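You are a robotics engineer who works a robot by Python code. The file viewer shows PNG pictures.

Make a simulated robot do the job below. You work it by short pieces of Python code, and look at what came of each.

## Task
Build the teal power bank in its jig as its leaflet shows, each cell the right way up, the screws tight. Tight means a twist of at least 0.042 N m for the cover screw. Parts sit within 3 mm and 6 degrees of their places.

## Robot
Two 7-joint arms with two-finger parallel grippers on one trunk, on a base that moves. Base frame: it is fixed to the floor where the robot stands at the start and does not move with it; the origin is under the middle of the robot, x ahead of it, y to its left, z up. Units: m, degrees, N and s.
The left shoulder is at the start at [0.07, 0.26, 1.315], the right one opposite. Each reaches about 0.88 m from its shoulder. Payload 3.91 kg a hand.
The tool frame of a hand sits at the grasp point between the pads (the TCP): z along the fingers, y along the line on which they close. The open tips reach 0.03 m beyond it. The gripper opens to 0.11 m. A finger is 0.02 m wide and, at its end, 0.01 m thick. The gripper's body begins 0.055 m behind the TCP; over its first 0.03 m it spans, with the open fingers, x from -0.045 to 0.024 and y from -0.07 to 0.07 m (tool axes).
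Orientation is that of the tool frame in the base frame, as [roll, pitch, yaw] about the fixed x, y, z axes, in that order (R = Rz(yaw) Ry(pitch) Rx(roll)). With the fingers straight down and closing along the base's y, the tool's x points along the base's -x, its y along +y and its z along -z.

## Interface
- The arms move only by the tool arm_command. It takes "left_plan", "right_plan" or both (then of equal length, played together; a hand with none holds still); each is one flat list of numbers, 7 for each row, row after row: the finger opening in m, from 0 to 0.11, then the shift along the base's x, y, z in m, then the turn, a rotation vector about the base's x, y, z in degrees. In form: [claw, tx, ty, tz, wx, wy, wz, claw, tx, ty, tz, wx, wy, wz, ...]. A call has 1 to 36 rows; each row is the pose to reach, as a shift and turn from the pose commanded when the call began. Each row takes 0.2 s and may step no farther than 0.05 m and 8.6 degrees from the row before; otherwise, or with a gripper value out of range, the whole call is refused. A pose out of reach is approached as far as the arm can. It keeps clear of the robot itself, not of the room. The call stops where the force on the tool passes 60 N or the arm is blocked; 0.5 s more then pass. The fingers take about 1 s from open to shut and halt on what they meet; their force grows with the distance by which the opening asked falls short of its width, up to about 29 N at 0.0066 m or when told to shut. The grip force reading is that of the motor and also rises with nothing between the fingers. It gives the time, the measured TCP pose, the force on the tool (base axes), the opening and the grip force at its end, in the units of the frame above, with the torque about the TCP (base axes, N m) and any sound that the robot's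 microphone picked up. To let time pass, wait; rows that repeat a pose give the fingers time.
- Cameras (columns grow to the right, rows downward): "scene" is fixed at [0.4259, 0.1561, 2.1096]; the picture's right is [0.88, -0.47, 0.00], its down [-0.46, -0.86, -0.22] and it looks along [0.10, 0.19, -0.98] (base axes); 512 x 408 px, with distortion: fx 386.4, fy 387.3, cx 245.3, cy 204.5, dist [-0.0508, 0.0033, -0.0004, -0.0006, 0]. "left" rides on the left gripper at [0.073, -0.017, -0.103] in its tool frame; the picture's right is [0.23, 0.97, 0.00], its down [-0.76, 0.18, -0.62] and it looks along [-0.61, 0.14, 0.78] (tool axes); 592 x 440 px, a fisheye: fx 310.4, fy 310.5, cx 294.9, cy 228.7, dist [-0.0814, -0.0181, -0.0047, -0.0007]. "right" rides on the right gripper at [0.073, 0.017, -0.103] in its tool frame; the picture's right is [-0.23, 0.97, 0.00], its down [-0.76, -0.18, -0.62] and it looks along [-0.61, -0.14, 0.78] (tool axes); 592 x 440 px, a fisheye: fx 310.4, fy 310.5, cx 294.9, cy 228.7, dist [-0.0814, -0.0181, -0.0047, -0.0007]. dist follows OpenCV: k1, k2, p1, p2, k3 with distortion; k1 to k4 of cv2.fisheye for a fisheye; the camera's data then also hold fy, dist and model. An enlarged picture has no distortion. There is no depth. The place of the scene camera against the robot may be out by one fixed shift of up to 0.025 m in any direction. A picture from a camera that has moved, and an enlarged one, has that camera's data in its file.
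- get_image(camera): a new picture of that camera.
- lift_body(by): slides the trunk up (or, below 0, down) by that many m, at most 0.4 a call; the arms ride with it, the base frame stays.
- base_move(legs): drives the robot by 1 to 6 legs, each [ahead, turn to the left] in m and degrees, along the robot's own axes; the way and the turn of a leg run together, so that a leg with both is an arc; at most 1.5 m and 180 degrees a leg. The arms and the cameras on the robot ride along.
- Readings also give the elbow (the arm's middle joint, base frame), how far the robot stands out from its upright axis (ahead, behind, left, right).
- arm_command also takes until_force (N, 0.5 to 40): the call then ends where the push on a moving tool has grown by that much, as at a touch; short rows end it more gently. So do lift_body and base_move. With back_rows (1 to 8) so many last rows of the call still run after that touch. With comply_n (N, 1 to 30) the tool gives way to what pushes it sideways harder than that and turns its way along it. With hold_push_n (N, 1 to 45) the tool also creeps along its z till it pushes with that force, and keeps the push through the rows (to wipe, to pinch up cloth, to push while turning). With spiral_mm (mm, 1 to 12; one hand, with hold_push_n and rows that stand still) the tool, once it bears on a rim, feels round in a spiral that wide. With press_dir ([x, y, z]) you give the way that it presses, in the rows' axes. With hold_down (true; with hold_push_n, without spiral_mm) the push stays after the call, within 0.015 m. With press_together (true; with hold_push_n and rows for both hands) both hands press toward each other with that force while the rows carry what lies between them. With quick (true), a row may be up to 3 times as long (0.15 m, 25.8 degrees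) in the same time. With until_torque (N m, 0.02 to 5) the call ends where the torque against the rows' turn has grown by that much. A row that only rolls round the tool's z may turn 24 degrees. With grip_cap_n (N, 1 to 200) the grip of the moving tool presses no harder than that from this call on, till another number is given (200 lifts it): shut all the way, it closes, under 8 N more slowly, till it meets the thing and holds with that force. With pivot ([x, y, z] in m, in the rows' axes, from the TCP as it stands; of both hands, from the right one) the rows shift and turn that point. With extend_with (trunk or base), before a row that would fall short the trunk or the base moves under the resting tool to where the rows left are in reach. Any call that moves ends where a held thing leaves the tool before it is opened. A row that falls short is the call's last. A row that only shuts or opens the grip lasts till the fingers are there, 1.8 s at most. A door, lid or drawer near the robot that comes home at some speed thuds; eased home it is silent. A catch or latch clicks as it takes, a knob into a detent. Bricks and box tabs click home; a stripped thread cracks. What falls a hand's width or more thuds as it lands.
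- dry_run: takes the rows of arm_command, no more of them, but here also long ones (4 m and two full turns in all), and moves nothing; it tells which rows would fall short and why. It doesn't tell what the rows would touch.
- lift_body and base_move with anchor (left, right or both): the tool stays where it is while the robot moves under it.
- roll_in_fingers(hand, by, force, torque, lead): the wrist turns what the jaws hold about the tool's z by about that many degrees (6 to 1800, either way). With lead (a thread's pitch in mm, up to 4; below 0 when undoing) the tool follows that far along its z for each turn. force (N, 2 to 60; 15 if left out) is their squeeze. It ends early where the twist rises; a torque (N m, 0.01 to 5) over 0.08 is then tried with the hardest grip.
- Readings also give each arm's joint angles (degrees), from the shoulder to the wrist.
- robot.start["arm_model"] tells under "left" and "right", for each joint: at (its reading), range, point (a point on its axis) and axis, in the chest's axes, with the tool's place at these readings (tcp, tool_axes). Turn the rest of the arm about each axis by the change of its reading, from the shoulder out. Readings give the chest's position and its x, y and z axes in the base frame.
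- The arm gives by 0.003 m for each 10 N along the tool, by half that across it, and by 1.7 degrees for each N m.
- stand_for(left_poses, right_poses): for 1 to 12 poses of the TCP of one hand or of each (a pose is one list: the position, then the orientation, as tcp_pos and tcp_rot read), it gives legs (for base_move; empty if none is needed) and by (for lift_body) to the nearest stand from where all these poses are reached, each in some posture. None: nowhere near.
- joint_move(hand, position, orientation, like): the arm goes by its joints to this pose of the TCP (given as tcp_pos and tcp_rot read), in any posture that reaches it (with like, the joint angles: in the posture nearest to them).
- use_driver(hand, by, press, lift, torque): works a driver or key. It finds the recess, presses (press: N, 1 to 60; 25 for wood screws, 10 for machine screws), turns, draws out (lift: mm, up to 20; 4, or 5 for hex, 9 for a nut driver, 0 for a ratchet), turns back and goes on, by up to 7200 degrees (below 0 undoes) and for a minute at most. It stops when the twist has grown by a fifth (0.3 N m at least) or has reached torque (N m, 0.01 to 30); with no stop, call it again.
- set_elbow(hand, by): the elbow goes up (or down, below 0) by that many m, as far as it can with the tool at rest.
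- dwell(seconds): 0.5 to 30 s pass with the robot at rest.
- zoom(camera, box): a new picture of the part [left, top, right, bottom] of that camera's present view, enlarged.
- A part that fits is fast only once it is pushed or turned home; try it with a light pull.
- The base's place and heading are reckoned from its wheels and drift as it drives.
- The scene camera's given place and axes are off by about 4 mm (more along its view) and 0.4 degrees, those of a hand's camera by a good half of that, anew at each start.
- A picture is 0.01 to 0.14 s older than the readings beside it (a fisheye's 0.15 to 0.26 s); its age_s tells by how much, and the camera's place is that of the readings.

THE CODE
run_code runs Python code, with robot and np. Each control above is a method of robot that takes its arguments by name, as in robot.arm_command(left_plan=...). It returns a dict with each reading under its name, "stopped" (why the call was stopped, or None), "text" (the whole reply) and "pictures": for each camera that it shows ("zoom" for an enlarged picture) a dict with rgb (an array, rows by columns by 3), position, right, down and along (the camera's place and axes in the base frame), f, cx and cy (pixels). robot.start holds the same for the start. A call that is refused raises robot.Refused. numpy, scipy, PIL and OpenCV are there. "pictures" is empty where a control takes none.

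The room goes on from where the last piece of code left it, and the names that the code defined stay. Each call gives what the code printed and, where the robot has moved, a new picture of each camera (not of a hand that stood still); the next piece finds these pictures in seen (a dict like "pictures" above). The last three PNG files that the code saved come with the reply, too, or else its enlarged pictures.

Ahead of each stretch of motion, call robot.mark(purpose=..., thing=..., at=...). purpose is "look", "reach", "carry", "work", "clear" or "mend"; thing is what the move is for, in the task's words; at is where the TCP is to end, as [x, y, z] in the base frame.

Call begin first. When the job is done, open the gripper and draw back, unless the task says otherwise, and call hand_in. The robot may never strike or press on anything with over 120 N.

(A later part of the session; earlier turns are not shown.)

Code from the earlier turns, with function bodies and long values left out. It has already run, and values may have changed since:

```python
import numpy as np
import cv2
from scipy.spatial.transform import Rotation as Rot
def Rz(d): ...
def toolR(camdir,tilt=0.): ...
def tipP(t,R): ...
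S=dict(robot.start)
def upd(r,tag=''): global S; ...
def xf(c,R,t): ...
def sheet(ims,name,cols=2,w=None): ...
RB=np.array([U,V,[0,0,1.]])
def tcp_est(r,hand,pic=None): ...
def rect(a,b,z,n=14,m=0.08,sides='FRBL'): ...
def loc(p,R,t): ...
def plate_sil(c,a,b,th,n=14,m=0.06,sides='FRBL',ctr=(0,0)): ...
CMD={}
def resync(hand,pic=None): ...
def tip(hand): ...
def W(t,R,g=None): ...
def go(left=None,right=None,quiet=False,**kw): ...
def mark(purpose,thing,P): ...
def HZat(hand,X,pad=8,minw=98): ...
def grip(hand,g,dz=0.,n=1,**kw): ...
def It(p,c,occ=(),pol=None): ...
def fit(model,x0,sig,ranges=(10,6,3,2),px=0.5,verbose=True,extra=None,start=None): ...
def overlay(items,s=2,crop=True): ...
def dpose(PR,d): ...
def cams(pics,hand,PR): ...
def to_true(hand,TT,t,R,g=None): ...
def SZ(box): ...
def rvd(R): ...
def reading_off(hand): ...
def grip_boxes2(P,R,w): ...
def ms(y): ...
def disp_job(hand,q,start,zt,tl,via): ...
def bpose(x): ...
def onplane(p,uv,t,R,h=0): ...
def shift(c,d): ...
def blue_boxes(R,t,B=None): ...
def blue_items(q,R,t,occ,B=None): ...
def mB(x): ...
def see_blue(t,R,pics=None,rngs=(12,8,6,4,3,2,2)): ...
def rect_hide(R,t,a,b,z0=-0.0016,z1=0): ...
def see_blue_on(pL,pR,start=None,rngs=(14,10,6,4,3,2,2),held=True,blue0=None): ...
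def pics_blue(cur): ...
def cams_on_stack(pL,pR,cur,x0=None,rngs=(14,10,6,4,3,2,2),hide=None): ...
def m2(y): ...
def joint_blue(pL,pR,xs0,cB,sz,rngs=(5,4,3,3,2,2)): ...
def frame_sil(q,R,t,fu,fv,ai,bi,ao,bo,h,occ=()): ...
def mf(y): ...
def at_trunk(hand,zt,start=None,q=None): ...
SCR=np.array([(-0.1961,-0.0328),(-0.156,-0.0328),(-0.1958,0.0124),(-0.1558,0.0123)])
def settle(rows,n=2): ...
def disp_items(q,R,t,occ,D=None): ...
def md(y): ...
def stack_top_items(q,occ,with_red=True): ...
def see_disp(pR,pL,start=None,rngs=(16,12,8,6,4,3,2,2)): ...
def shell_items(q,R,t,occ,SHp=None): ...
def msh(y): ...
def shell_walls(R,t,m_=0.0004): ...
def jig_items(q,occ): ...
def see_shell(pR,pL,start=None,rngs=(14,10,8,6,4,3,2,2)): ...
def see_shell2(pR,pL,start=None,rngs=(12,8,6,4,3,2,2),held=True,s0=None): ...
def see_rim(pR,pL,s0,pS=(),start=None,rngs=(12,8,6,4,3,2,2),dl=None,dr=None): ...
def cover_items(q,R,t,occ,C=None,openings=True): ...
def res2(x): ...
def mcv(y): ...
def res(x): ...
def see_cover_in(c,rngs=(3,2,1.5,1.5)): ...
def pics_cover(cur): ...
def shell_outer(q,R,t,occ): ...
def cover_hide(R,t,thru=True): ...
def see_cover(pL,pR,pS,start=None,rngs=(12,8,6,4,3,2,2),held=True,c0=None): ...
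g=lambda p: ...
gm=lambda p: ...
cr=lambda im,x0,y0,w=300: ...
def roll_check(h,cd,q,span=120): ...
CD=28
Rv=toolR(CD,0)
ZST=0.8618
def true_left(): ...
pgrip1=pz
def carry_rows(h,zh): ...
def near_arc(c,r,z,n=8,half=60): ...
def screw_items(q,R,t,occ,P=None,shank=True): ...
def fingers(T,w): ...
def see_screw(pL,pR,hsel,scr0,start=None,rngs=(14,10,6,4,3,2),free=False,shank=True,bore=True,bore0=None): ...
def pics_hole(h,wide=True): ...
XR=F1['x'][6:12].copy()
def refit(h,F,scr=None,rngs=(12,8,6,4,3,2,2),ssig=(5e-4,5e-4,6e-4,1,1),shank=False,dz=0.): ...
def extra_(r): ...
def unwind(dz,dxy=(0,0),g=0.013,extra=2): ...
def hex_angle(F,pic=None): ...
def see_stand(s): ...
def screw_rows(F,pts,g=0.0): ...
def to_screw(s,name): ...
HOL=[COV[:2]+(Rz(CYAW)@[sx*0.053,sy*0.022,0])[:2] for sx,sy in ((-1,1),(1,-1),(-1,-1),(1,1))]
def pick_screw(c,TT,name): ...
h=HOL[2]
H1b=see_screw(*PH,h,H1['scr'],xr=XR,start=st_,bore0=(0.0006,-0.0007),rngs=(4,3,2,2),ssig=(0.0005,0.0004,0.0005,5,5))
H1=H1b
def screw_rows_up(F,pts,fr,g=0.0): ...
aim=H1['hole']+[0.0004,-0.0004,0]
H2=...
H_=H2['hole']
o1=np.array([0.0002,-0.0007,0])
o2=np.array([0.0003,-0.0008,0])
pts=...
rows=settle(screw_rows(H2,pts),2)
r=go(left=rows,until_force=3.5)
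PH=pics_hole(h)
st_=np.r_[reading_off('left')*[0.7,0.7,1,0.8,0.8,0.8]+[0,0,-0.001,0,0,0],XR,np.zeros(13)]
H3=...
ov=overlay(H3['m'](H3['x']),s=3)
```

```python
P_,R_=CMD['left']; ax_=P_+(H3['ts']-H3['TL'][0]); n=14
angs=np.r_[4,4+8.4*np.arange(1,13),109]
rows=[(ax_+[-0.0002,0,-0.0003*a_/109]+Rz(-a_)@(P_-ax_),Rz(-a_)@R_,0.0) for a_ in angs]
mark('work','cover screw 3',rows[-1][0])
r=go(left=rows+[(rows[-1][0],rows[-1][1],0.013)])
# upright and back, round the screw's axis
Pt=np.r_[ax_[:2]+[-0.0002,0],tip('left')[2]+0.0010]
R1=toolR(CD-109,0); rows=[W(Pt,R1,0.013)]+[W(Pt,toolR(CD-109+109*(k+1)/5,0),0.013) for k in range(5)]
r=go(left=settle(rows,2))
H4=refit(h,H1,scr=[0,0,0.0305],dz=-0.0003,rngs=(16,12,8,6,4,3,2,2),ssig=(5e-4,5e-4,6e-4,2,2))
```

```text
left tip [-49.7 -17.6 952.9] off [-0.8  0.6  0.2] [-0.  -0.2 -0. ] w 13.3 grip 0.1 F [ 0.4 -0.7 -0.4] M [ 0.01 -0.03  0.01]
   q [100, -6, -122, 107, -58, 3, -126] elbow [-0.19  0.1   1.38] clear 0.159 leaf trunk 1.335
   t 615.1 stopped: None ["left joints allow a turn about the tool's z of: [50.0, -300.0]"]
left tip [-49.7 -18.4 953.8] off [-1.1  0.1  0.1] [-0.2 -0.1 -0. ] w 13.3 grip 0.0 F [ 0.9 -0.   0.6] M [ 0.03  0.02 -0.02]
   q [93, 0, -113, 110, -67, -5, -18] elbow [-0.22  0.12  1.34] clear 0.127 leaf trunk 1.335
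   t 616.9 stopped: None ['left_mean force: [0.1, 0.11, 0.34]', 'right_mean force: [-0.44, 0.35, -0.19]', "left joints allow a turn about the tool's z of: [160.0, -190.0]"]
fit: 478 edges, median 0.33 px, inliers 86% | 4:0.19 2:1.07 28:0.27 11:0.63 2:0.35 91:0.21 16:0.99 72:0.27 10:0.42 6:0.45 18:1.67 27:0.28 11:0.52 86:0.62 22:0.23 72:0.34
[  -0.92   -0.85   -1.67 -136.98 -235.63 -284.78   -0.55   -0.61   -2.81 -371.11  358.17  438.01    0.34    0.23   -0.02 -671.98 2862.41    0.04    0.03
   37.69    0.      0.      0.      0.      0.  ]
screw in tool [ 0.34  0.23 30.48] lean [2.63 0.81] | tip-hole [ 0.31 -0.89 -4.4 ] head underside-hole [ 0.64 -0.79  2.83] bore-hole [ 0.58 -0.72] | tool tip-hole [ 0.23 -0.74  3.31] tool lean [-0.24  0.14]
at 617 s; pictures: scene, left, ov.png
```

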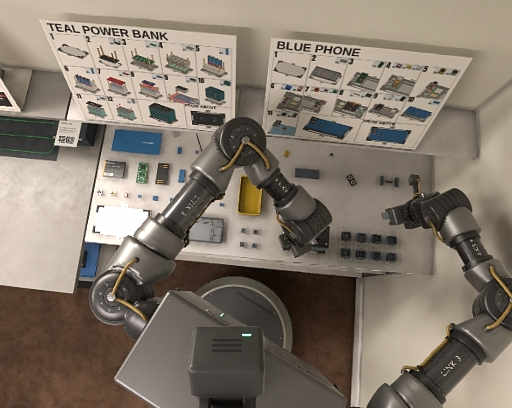

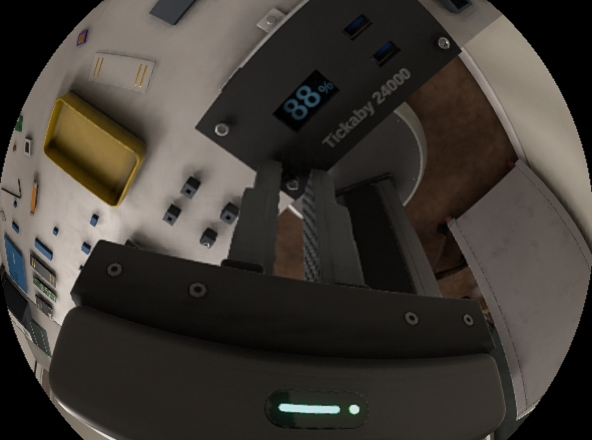

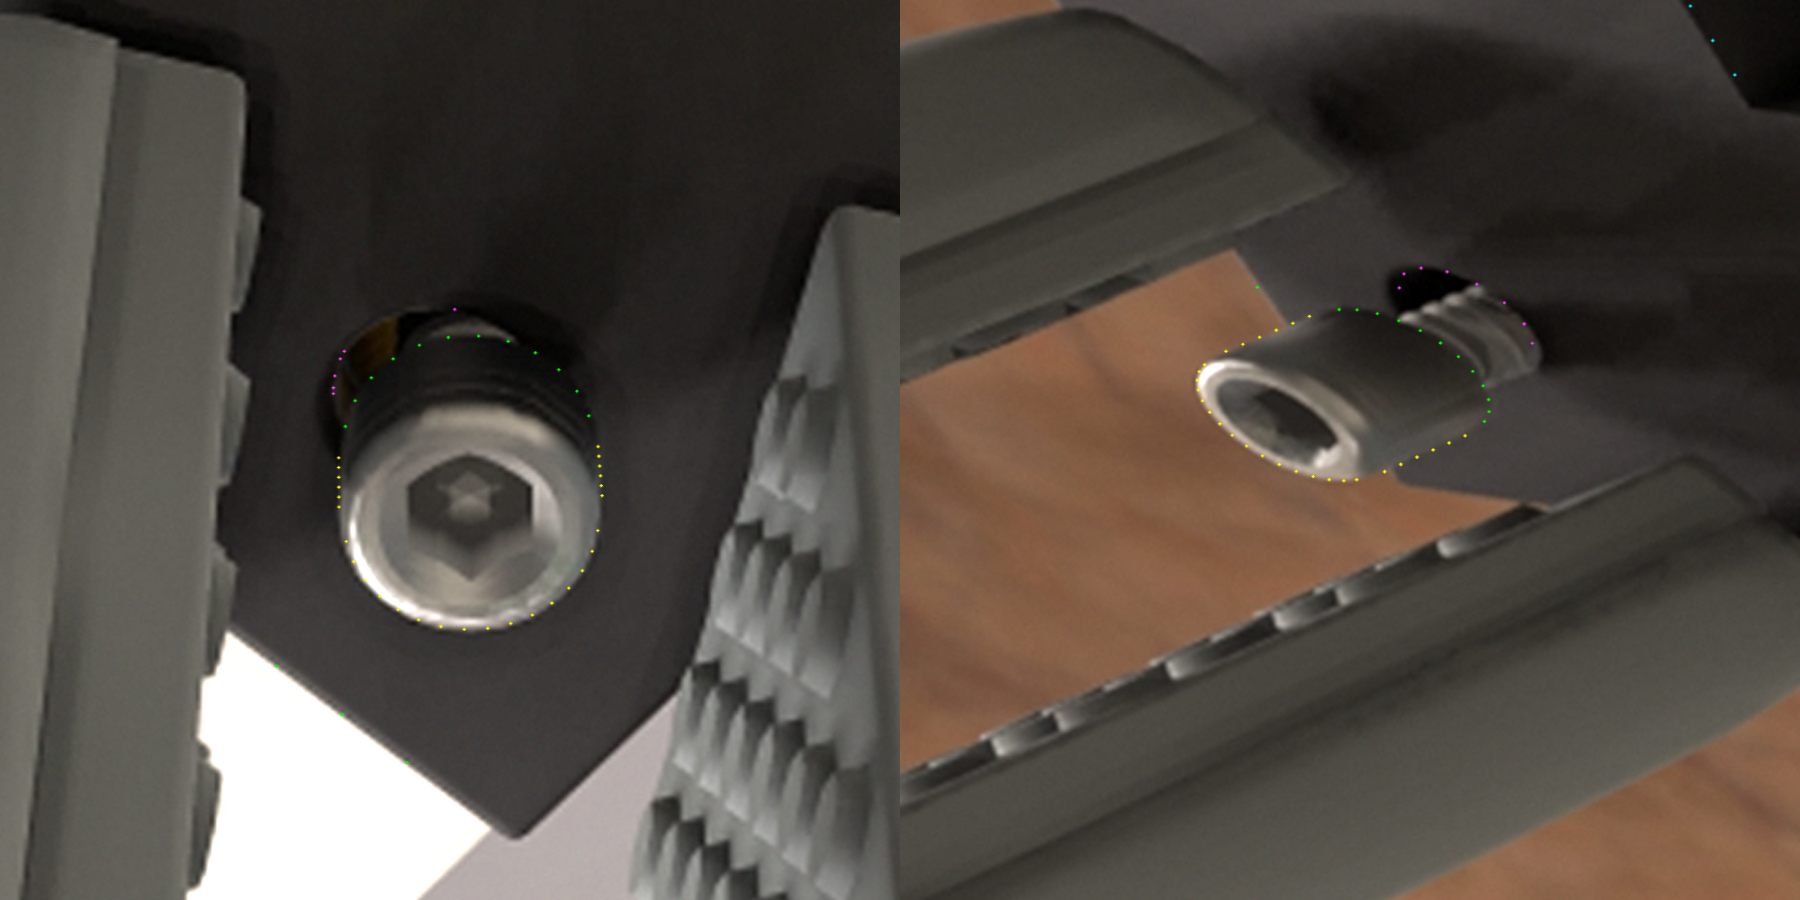

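```python
mark('work','cover screw 3',CMD['left'][0]-[0,0,0.0013])
r=upd(robot.roll_in_fingers(hand='left',by=1080,force=25,torque=0.07,lead=0.45),'roll')
extra_(r); resync('left'); print(tip('left'),rvd(CMD['left'][1]@Rv.T))
H5=refit(h,H1,scr=[0.0,0,0.0312],dz=-0.0003,rngs=(16,12,8,6,4,3,2,2))
```

```text
['time: 681.0', 'left_tcp_pos: [0.6324, 0.2063, 0.9808]', 'left_tcp_rot: [179.9, -0.5, -21.2]', 'left_ft_force: [-0.5, 0.8, 1.2]', 'left_mean force: [-0.22, -0.06, 0.41]', 'left_moment: [0.0, 0.01, -0.01]', 'left_width: 0.0125', 'left_grip_force: 0.0', 'left_joint angles: [83.3, 2.2, -100.2, 107.8, -81.7, -10.0, -37.2]', 'left_elbow: [0.5552, 0.429, 1.2832]', 'fingers rolled: 934.0', 'strokes: 8', 'stopped: the twist at the wrist rose to the torque asked for'] the twist at the wrist rose to the torque asked for
[-0.0482 -0.0193  0.9516] [  0.1229  -0.5239 -15.9167]
fit: 398 edges, median 0.34 px, inliers 83% | 5:0.33 22:0.67 6:0.84 66:0.15 67:0.36 9:0.32 20:0.62 21:0.82 11:0.65 85:0.70 14:0.17 72:0.30
[   0.1     0.01   -2.21   56.21 -109.61   11.28   -0.94   -0.76   -2.79 -288.39  346.13  336.61   -0.38   -0.07   -0.31  433.72 -514.79    0.43    0.09
  209.8     0.      0.     -0.      0.     -0.  ]
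screw in tool [-0.38 -0.07 30.89] lean [-1.16 -0.54] | tip-hole [ 1.03 -0.51 -7.4 ] head underside-hole [ 0.89 -0.58 -0.16] bore-hole [ 0.58 -0.72] | tool tip-hole [ 1.27 -0.57  0.73] tool lean [-0.64 -0.11]
at 681 s; pictures: scene, left, ov.png
```

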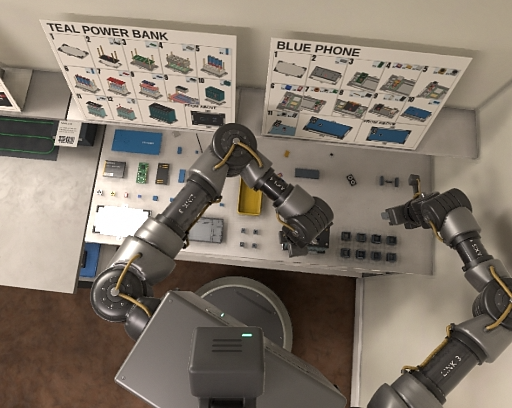

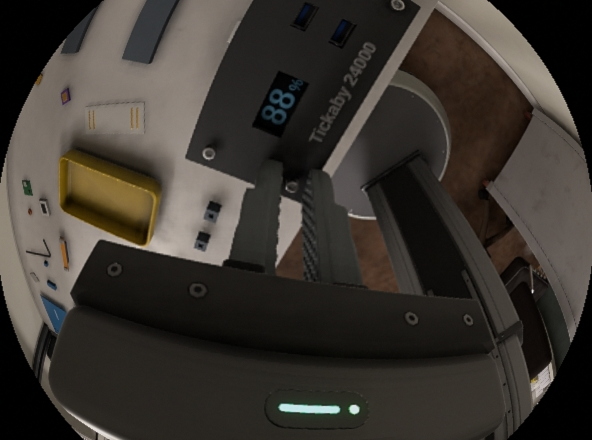

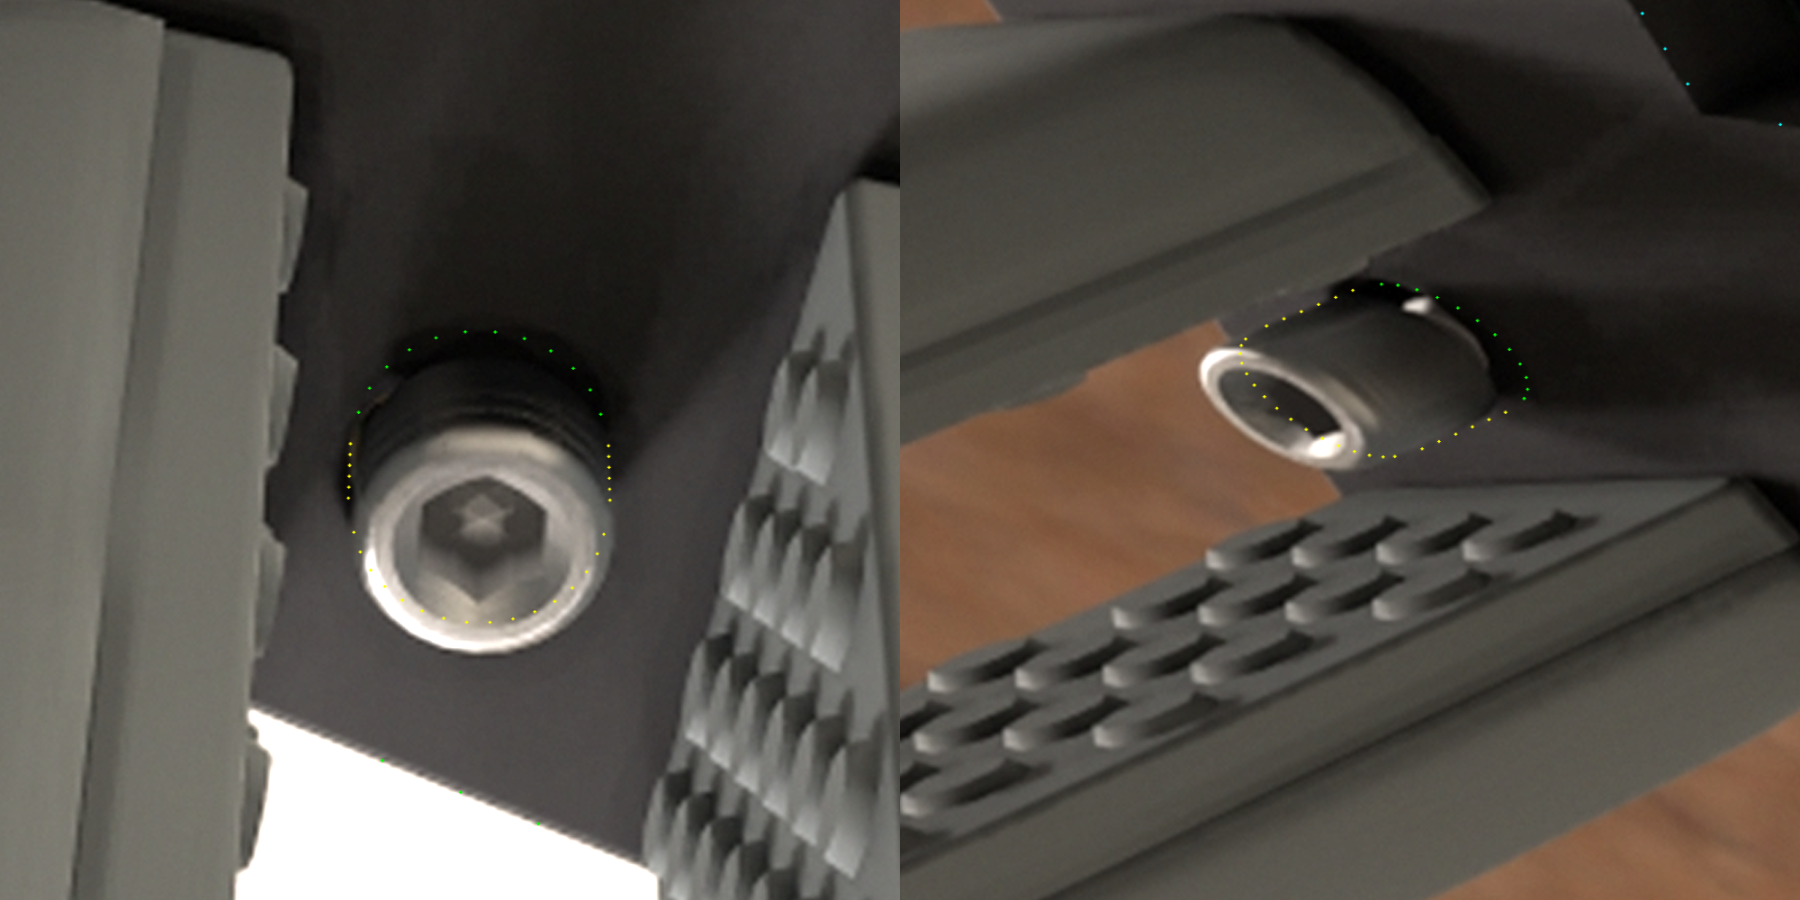

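```python
rows=unwind(0.0014,(-0.0004,0.0),extra=1)
mark('mend','cover screw 3',rows[-1][0])
r=go(left=rows)
H6=refit(h,H1,scr=[0.0,0,0.031],dz=0.0,rngs=(16,12,8,6,4,3,2,2))
```

```text
left tip [-48.  -18.7 953.8] off [0.5 0.6 0.8] [ 0.  -0.1  0.1] w 12.5 grip 0.1 F [ 0.2 -0.3 -0.7] M [0.03 0.02 0.01]
   q [88, 1, -106, 108, -75, -8, -20] elbow [-0.22  0.12  1.31] clear 0.113 leaf trunk 1.337
   t 682.1 stopped: None ["left joints allow a turn about the tool's z of: [160.0, -190.0]"]
fit: 453 edges, median 0.34 px, inliers 85% | 2:1.30 28:0.30 11:0.48 88:0.13 14:0.82 71:0.20 10:0.25 1:0.63 18:1.55 27:0.73 12:0.37 84:0.64 15:0.24 72:0.36
[   0.1    -0.5    -2.53   -9.51 -127.99   76.5    -0.82   -0.85   -2.84 -376.41  301.97  392.11   -0.15   -0.66    0.11  599.1   -64.85    0.32    0.27
  111.37    0.      0.     -0.      0.      0.  ]
screw in tool [-0.15 -0.66 31.11] lean [-0.19 -0.59] | tip-hole [ 0.6  -0.8  -6.54] head underside-hole [ 0.58 -0.88  0.7 ] bore-hole [ 0.58 -0.72] | tool tip-hole [ 1.02 -1.39  1.81] tool lean [-0.13  0.01]
at 682 s; pictures: scene, left, ov.png
```

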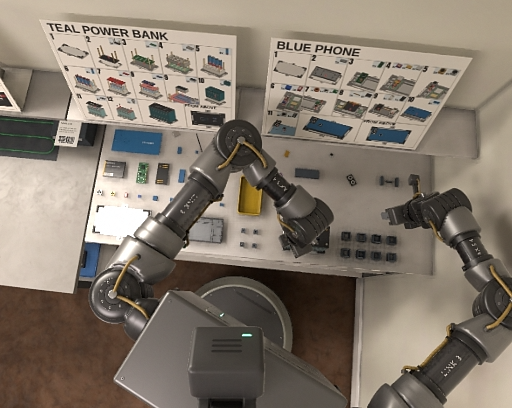

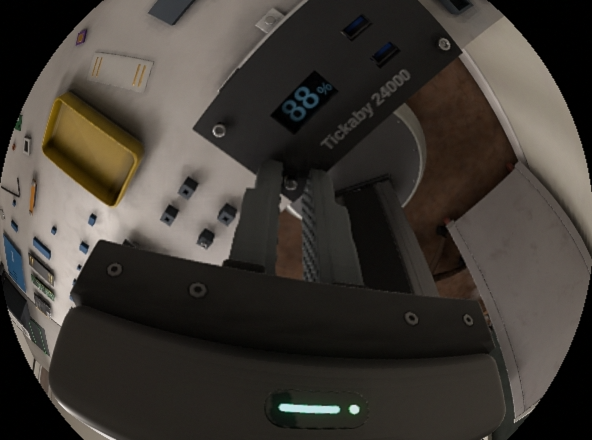

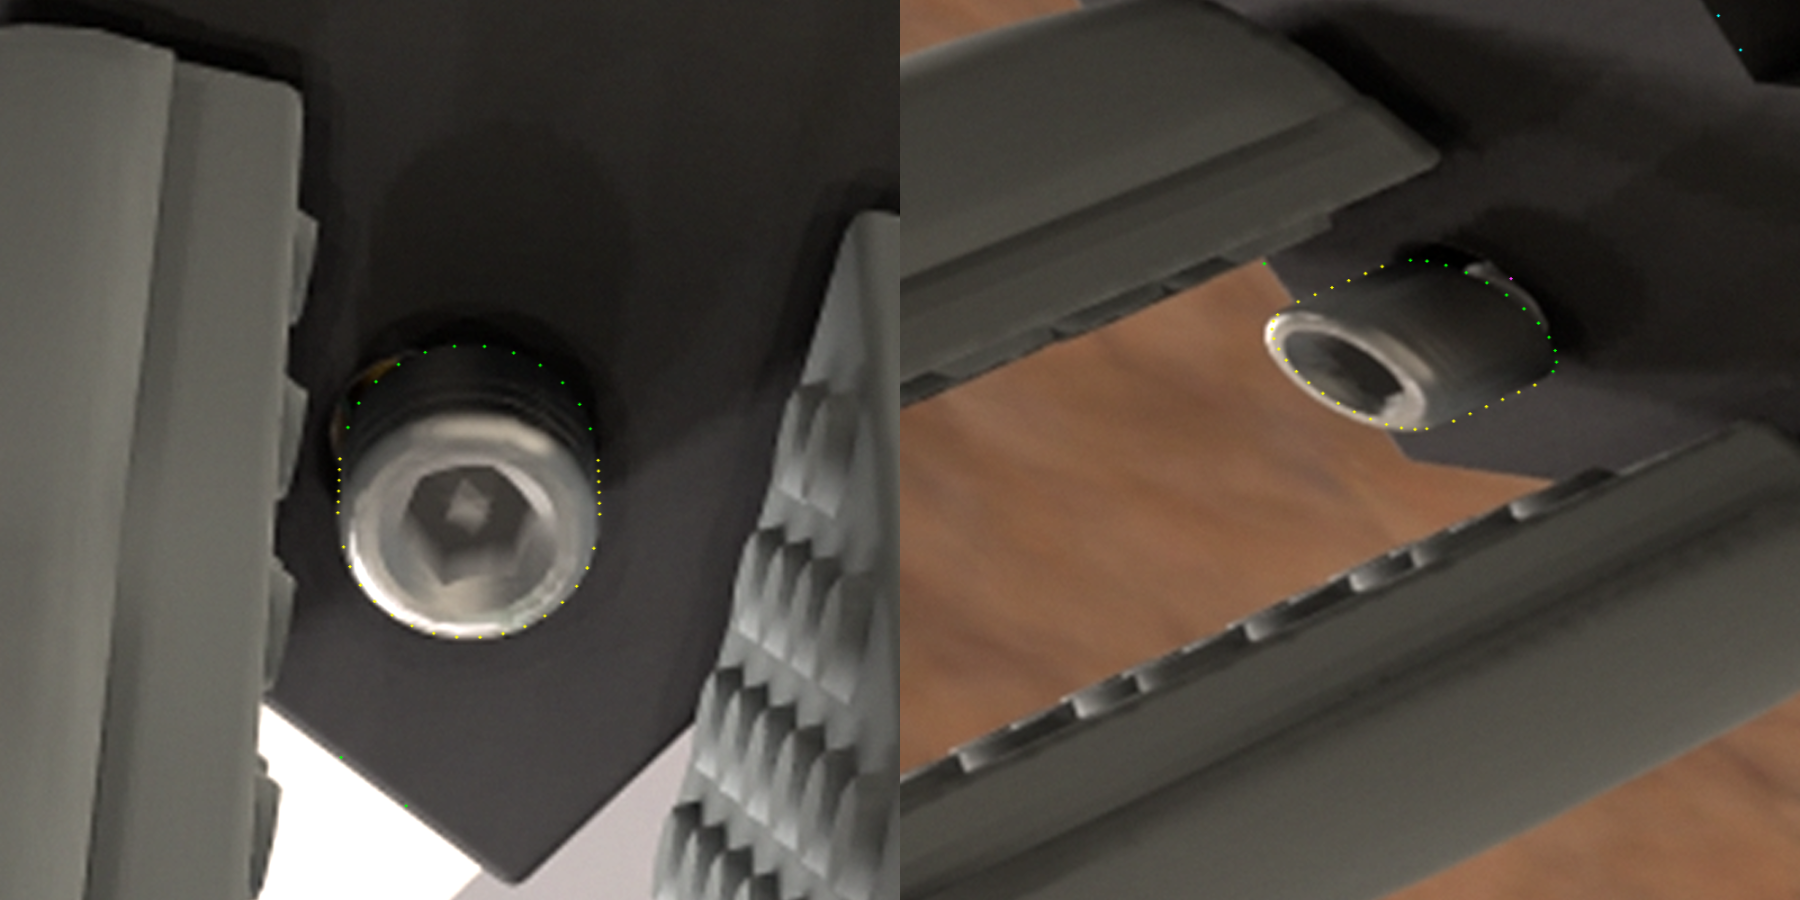

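```python
mark('work','cover screw 3',CMD['left'][0]-[0,0,0.0002])
r=upd(robot.roll_in_fingers(hand='left',by=960,force=28,torque=0.065,lead=0.05),'roll')
extra_(r); resync('left'); print(tip('left'),rvd(CMD['left'][1]@Rv.T))
H7=refit(h,H1,scr=[0.0,0,0.0318],dz=0.0,rngs=(16,12,8,6,4,3,2,2))
```

```text
['time: 742.6', 'left_tcp_pos: [0.6304, 0.2078, 0.9833]', 'left_tcp_rot: [180.0, 0.5, 4.2]', 'left_ft_force: [0.4, -0.5, -0.1]', 'left_mean force: [-0.36, -0.04, 0.17]', 'left_moment: [-0.02, 0.01, -0.03]', 'left_width: 0.0119', 'left_grip_force: 0.1', 'left_joint angles: [82.0, 2.2, -99.0, 106.8, -83.4, -9.8, -12.6]', 'left_elbow: [0.5545, 0.4251, 1.2805]', 'fingers rolled: 684.0', 'strokes: 9', 'stopped: the twist at the wrist rose to the torque asked for'] the twist at the wrist rose to the torque asked for
[-0.0501 -0.0193  0.9524] [-0.3265  0.4029  9.5048]
fit: 446 edges, median 0.28 px, inliers 89% | 3:0.40 28:0.26 8:0.90 90:0.15 14:0.49 72:0.18 6:0.32 1:1.16 18:1.15 26:0.30 11:0.86 83:0.59 14:0.28 72:0.29
[   0.57   -0.03   -1.66 -120.09 -193.4   -14.13   -0.69   -0.57   -2.87 -296.72  369.29  407.51    0.39   -0.06    0.41  146.35  561.24    0.04   -0.1
 -195.26    0.      0.     -0.      0.      0.  ]
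screw in tool [ 0.39 -0.06 32.21] lean [0.74 0.33] | tip-hole [ 0.58 -0.69 -7.38] head underside-hole [ 0.67 -0.65 -0.14] bore-hole [ 0.58 -0.72] | tool tip-hole [ 0.41 -0.92  2.07] tool lean [0.18 0.48]
at 743 s; pictures: scene, left, ov.png
```

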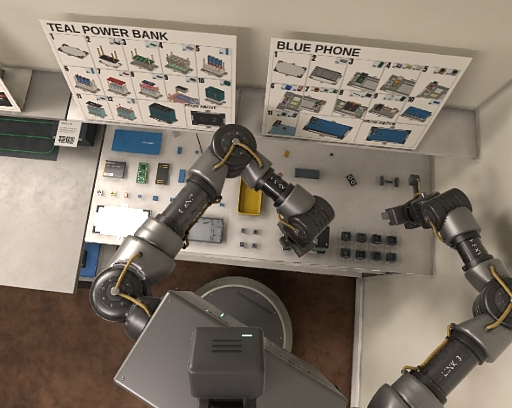

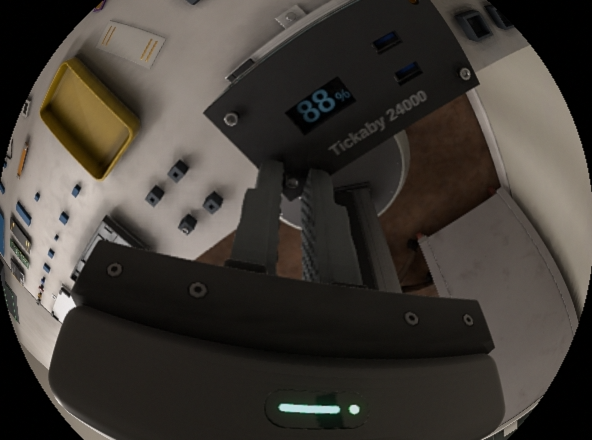

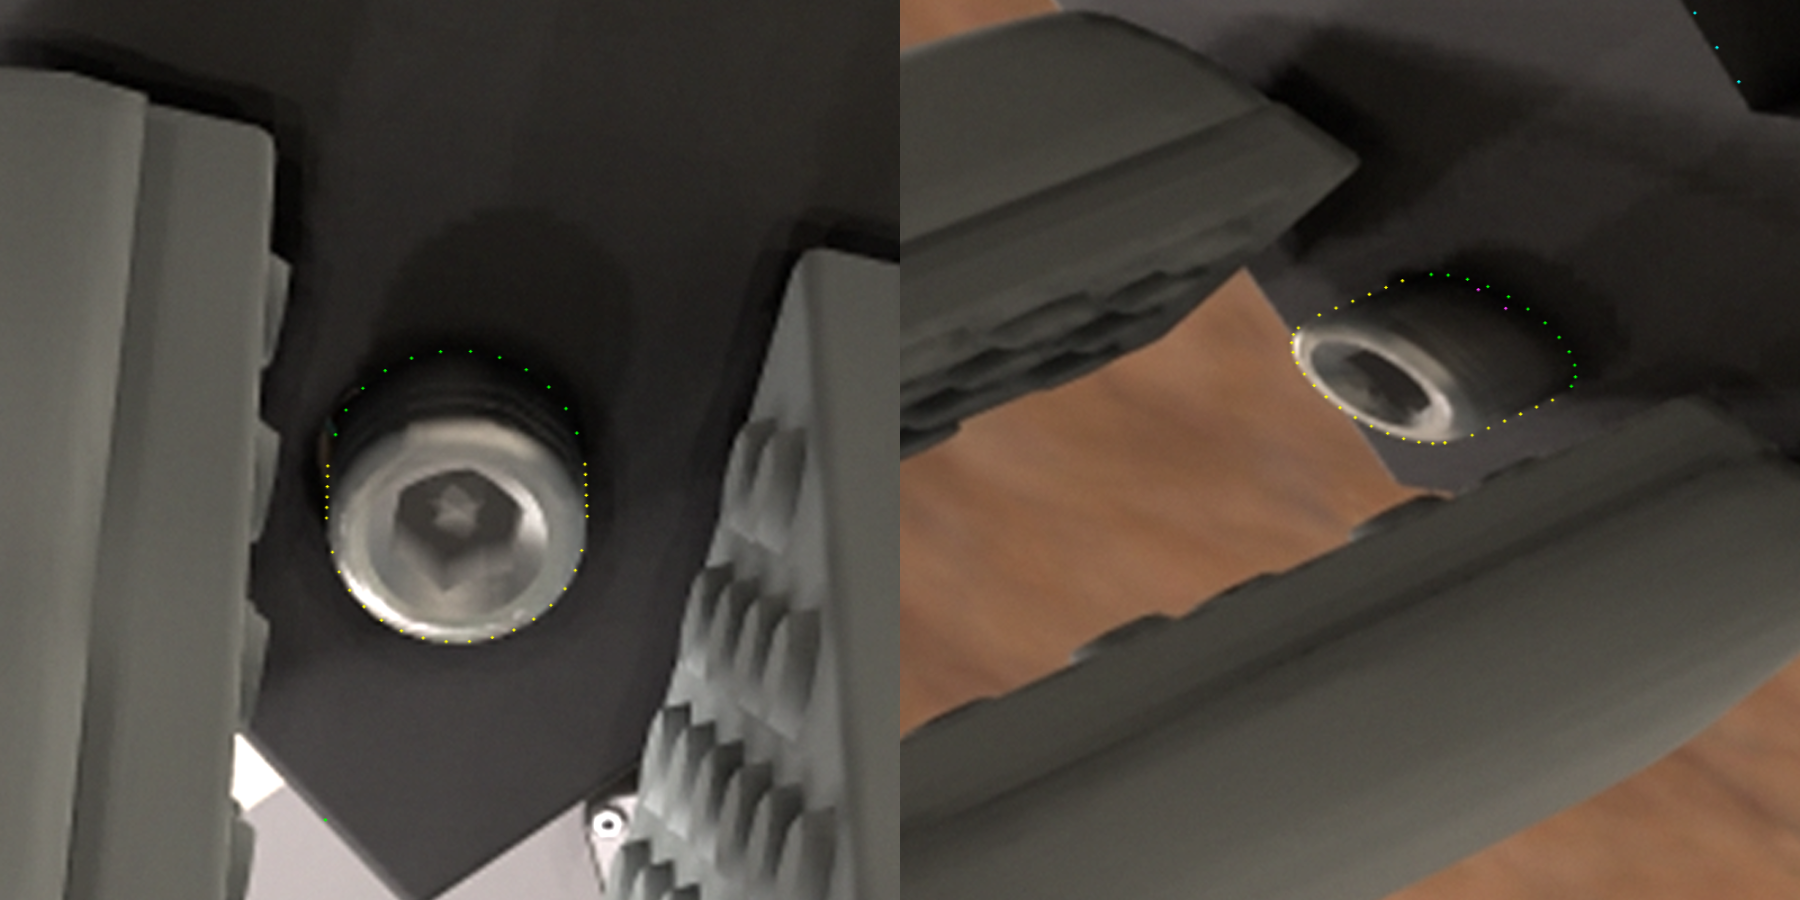

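```python
DONE=[HOL[0],HOL[1],HOL[2]]
s=SCR[0]; r=to_screw(s,'cover screw 4'); c_,TT=see_stand(s)
sz=SZ([275,208,340,258]); pr=HZat('right',np.array([[HOL[2][0],HOL[2][1],z] for z in (0.947,0.96)]),3,minw=40); sheet([gm(sz),gm(pr)],'raw.png',2,w=900)
```

```text
[[-0.05, -0.019, 0.963], [-0.068, -0.022, 0.974], [-0.097, -0.026, 0.974], [-0.126, -0.028, 0.964], [-0.155, -0.03, 0.953], [-0.182, -0.032, 0.942], [-0.193, -0.033, 0.918], [-0.195, -0.033, 0.89], [-0.196, -0.033, 0.88], [-0.196, -0.033, 0.877], [-0.196, -0.033, 0.877], [-0.196, -0.033, 0.877]]
left 12 rows err 0.0000 margin 0 end [  72.   19. -108.  126.  -81.  -28.  -19.] [-0.35  0.14  1.21] stack 7@0 screws 9@9 phone 47@9 leaf 60@9 tray 73@9 shelf 74@9
left tip [-195.9  -32.1  877.1] off [0.2 0.6 0.1] [ 0.1 -0.2  0.1] w 17.7 grip 0.0 F [-0.2  0.1 -1.1] M [ 0.06  0.02 -0.01]
   q [81, 15, -122, 127, -67, -27, -18] elbow [-0.32  0.15  1.26] clear 0.070 leaf trunk 1.337
   t 745.1 stopped: None ['left_mean force: [-0.04, -0.25, -0.17]', 'right_mean force: [-0.25, 0.08, -0.22]', "left joints allow a turn about the tool's z of: [150.0, -190.0]"]
fit: 108 edges, median 0.37 px, inliers 82% | 33:0.22 37:0.37 27:0.48 11:1.16
[   0.31   -0.8    -1.49    0.77 -171.78   69.57  -69.53    0.04    0.03    6.21   13.97   -0.34] tool tip - head underside [ 0.36 -0.83 14.05]
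at 745 s; pictures: scene, left, ov.png, raw.png
```

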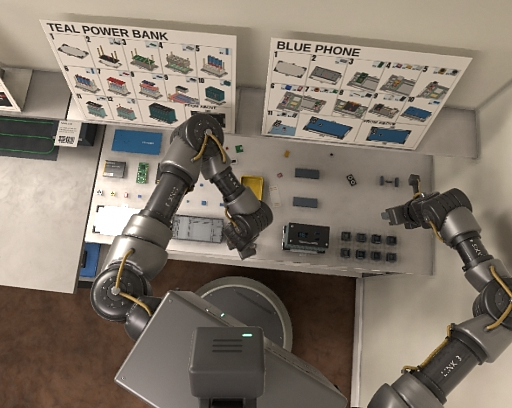

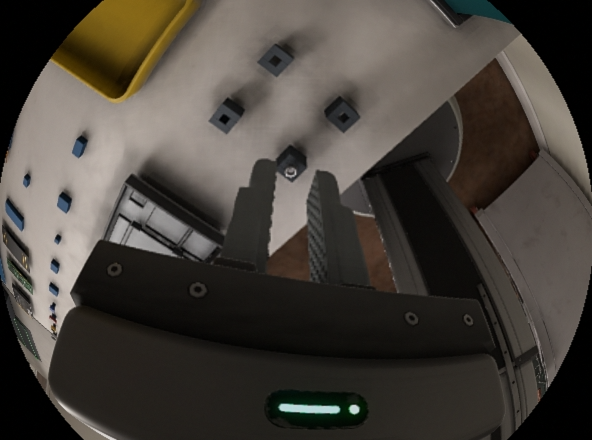

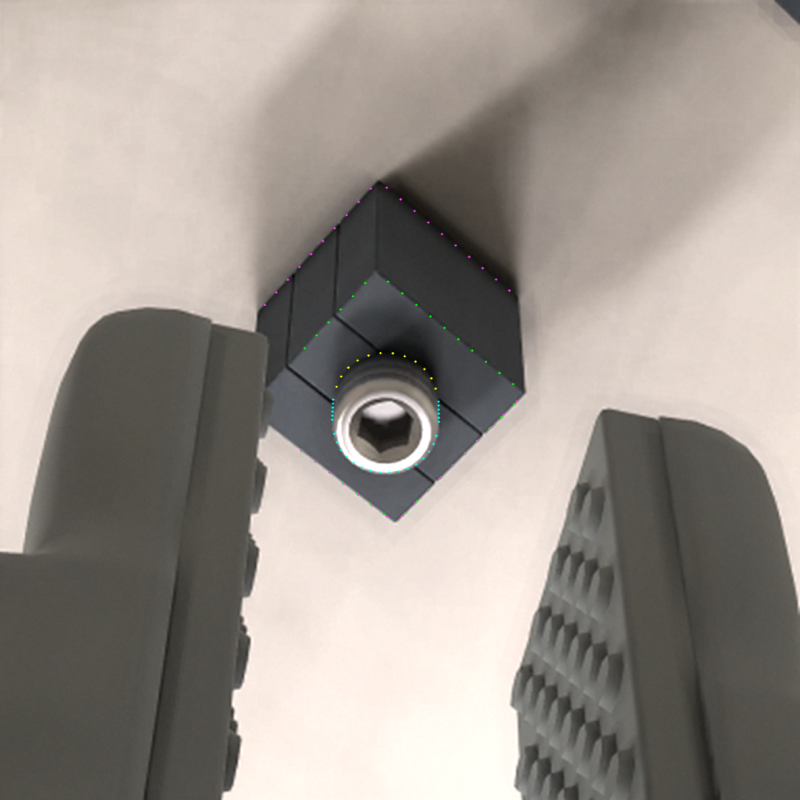

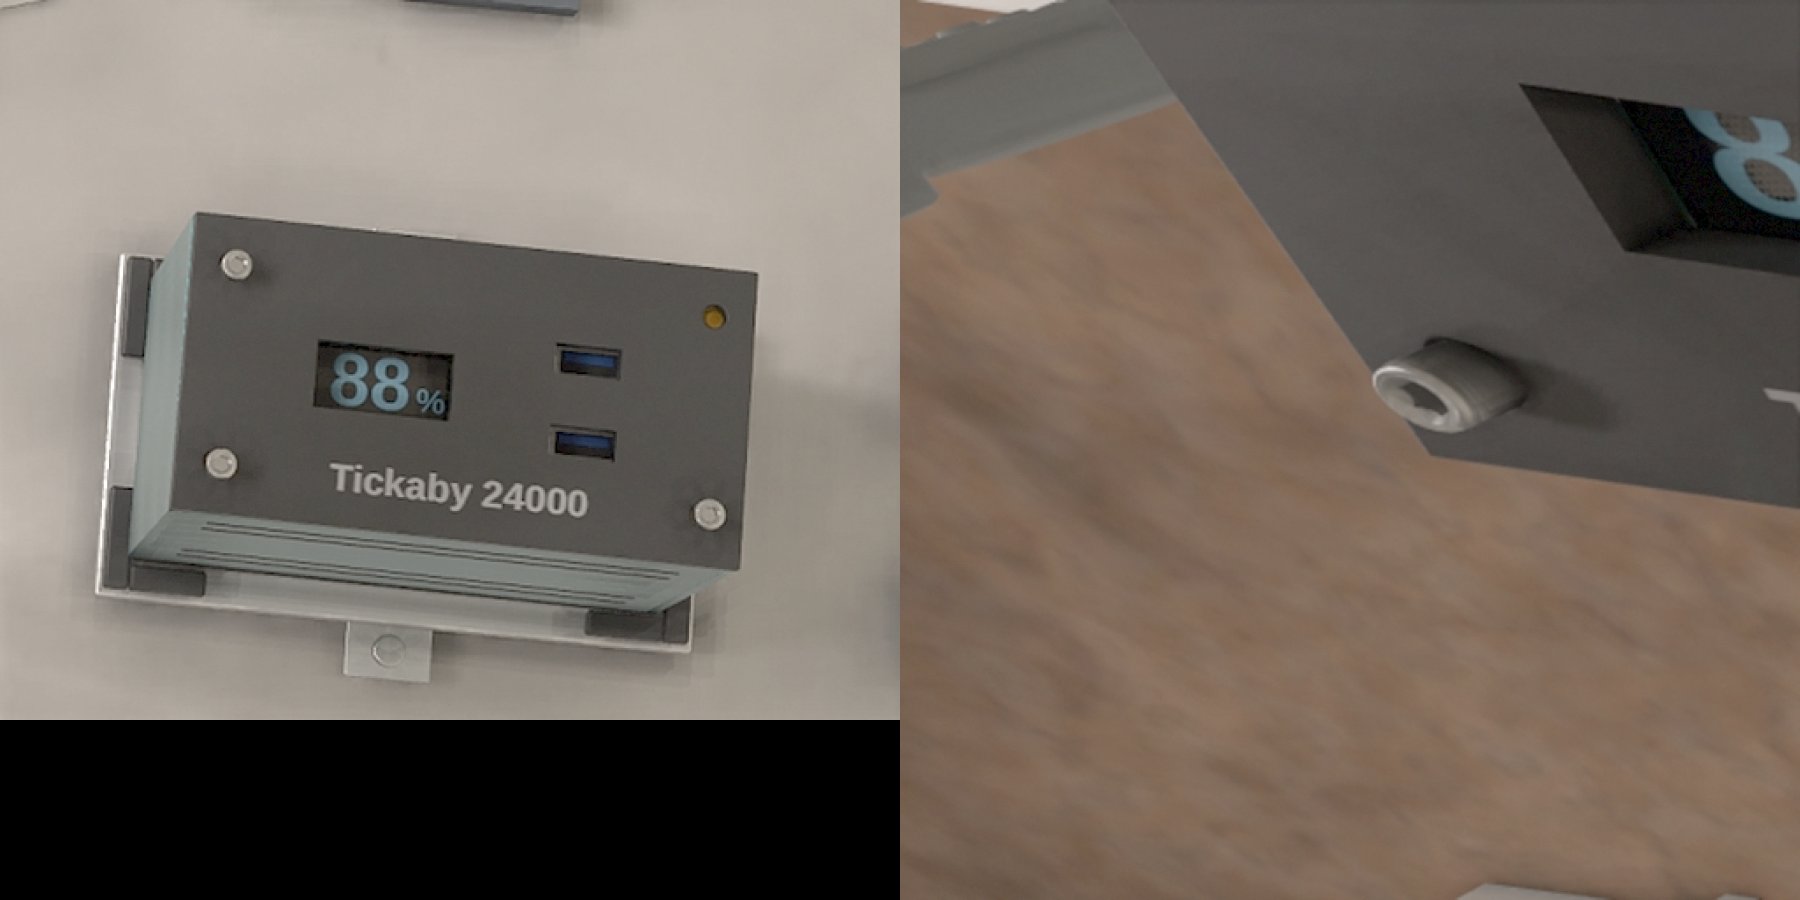

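```python
def pick_screw(c,TT,name,dz=0.0016):
    rows=[to_true('left',TT,np.array([c[0],c[1],z]),Rv,g_) for z,g_ in ((0.872,0.015),(0.8675,0.014),(0.8647,0.014),(ZST+dz,0.014))]
    mark('reach',name,rows[-1][0])
    r=go(left=rows,until_force=3)
    if r['stopped']: return r
    return grip('left',0.0)
r=pick_screw(c_,TT,'cover screw 4')
pz=HZat('left',np.array([[s[0]+du,s[1]+dv,z] for du in (-.012,.012) for dv in (-.012,.012) for z in (0.85,0.87)]),6)
sheet([gm(pgrip1),gm(pz)],'scr.png',2,w=800)
```

```text
left tip [-196.3  -32.9  867.3] off [ 0.2 -0.9  2.4] [-0.   0.1  0.3] w 13.9 grip 0.1 F [ 1.7  0.1 -0.1] M [0.02 0.01 0.  ]
   q [80, 15, -122, 125, -66, -27, -20] elbow [-0.32  0.15  1.25] clear 0.068 leaf trunk 1.337
   t 746.2 stopped: None ["left joints allow a turn about the tool's z of: [150.0, -190.0]"]
left tip [-196.2  -32.8  867.2] off [ 0.3 -0.8  2.3] [-0.1  0.1  0.3] w 5.0 grip 29.2 F [-0.6 -0.   0.6] M [-0.03 -0.02  0.02]
   q [80, 15, -122, 125, -66, -27, -20] elbow [-0.32  0.15  1.25] clear 0.068 leaf trunk 1.337
   t 747.0 stopped: None ['left_mean force: [0.04, 0.11, -0.18]', 'right_mean force: [0.07, -0.02, -0.12]', "left joints allow a turn about the tool's z of: [150.0, -190.0]"]
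at 747 s; pictures: scene, left, scr.png
```

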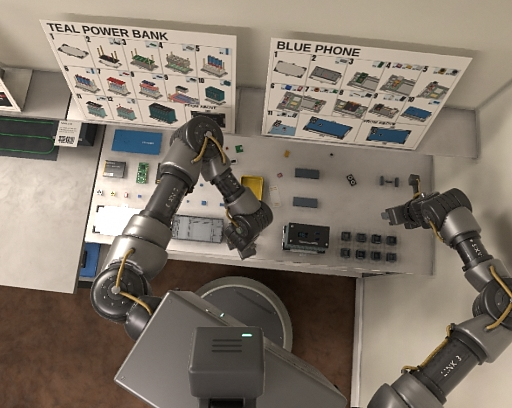

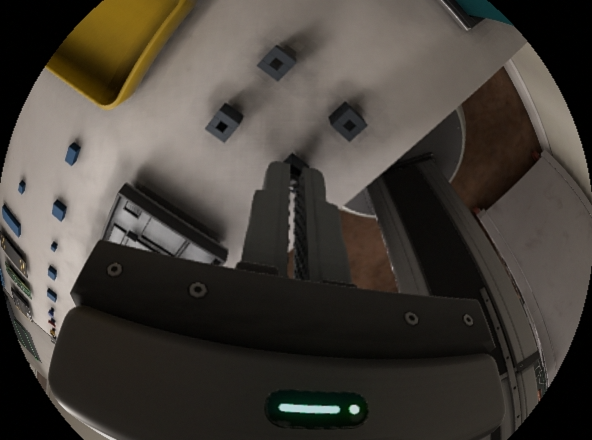

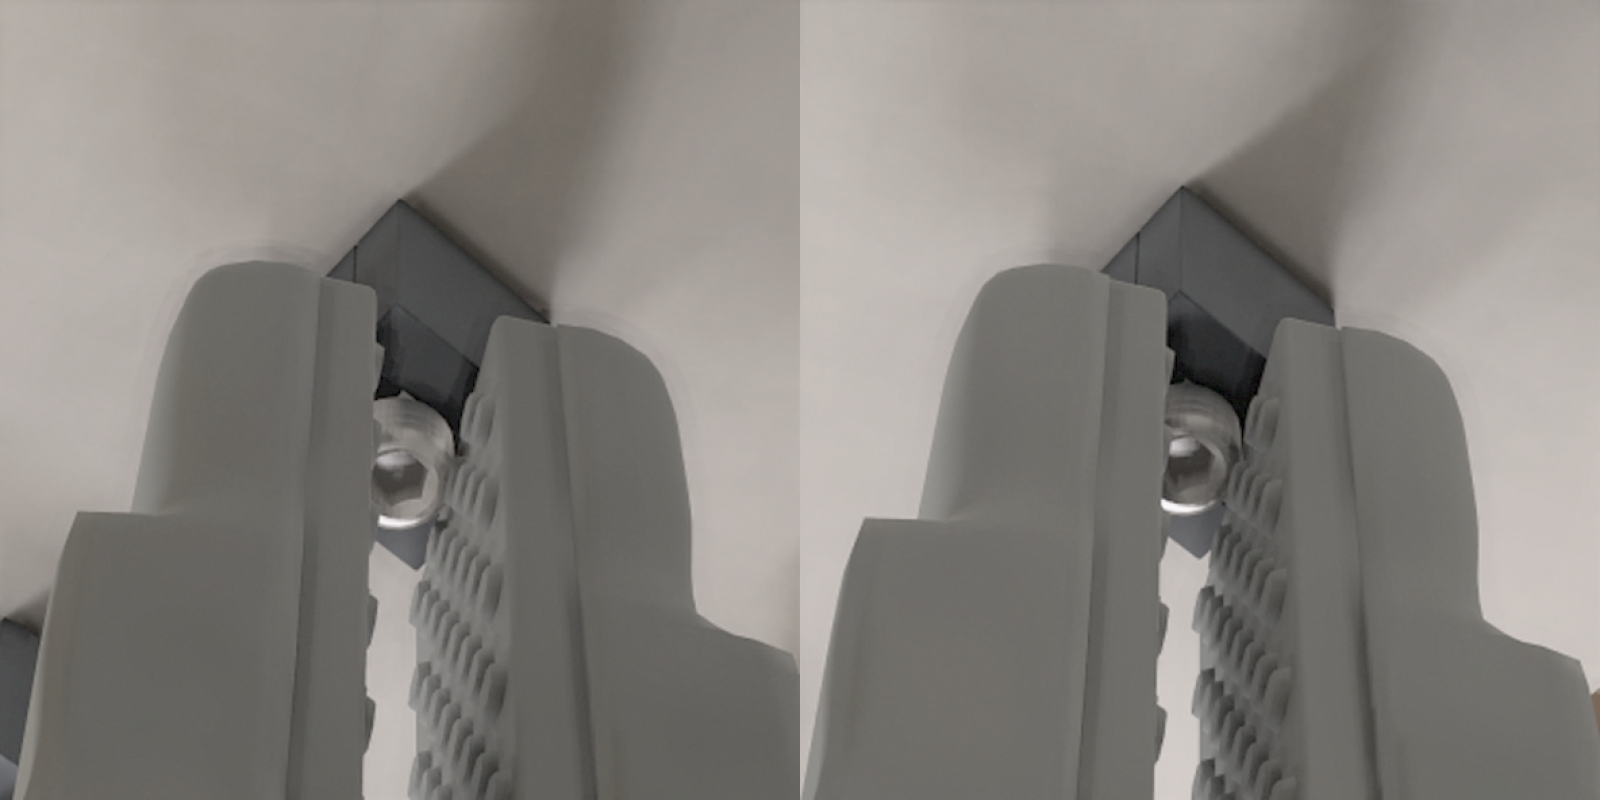

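```python
print(tcp_est(S,'left',seen['left'])[0]+0.03*CMD['left'][1][:,2], tip('left'))
ALLS=np.array([[u,v,ZST] for u,v in SCR])
pw=HZat('left',np.array([c+[du,dv,dz] for c in ALLS for du in (-.008,.008) for dv in (-.008,.008) for dz in (-0.014,0.004)]),3)
def m(x):
    T_=dpose(CMD['left'],x[:6]); out=[]; fb=grip_boxes2(*T_,0.006)
    q=cams([pw],'left',T_)[0]
    for k,c0 in enumerate(np.array([[-0.196+du,-0.0328+dv,ZST] for du,dv in ((0.04,0),(0,0.045),(0.04,0.045))])):
        c0=c0+Rz(x[6])@(c0-ALLS[0])-(c0-ALLS[0]); R_=Rz(x[6]); c=loc(q,R_,c0)
        out+=[It(q,xf(rect(0.00625,0.00625,0,8),R_,c0),fb),It(q,xf(plate_sil(c,0.00625,0.00625,0.014,8),R_,c0),fb)]
    q=cams([pz],'left',T_)[0]; c0=np.array([-0.196,-0.0328,ZST]); fb=fingers(T_,0.0045); c=loc(q,R_,c0)
    out+=[It(q,xf(plate_sil(c,0.00625,0.00625,0.014,14),R_,c0),fb+[(np.eye(3),c0,[-0.0036,-0.0036,0],[0.0036,0.0036,0.0043])])]
    return out
x,sd=fit(m,np.r_[0,0,-0.0005,0,0,0,0],[0.001,0.001,0.002]+[0.2]*3+[0.3],ranges=(10,6,4,3,2))
T_=dpose(CMD['left'],x[:6]); print((x*1000).round(2),(sd*1000).round(2),'tip - stand top',((T_[0]+0.03*T_[1][:,2]-[-0.196,-0.0328,ZST])*1000).round(2))
sheet(overlay(m(x)),'ov.png',2,w=800)
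```

```text
[-0.1961 -0.0322  0.8665] [-0.1965 -0.032   0.8649]
fit: 210 edges, median 0.38 px, inliers 94% | 32:0.32 32:0.24 32:0.42 32:0.50 31:0.50 31:0.48 20:0.15
[   0.14   -0.86   -0.99  234.39 -230.41  104.22 -233.14] [  0.06   0.06   0.08  89.23  77.26 166.7  167.54] tip - stand top [-0.2   0.09  2.1 ]
at 747 s; pictures: ov.png
```

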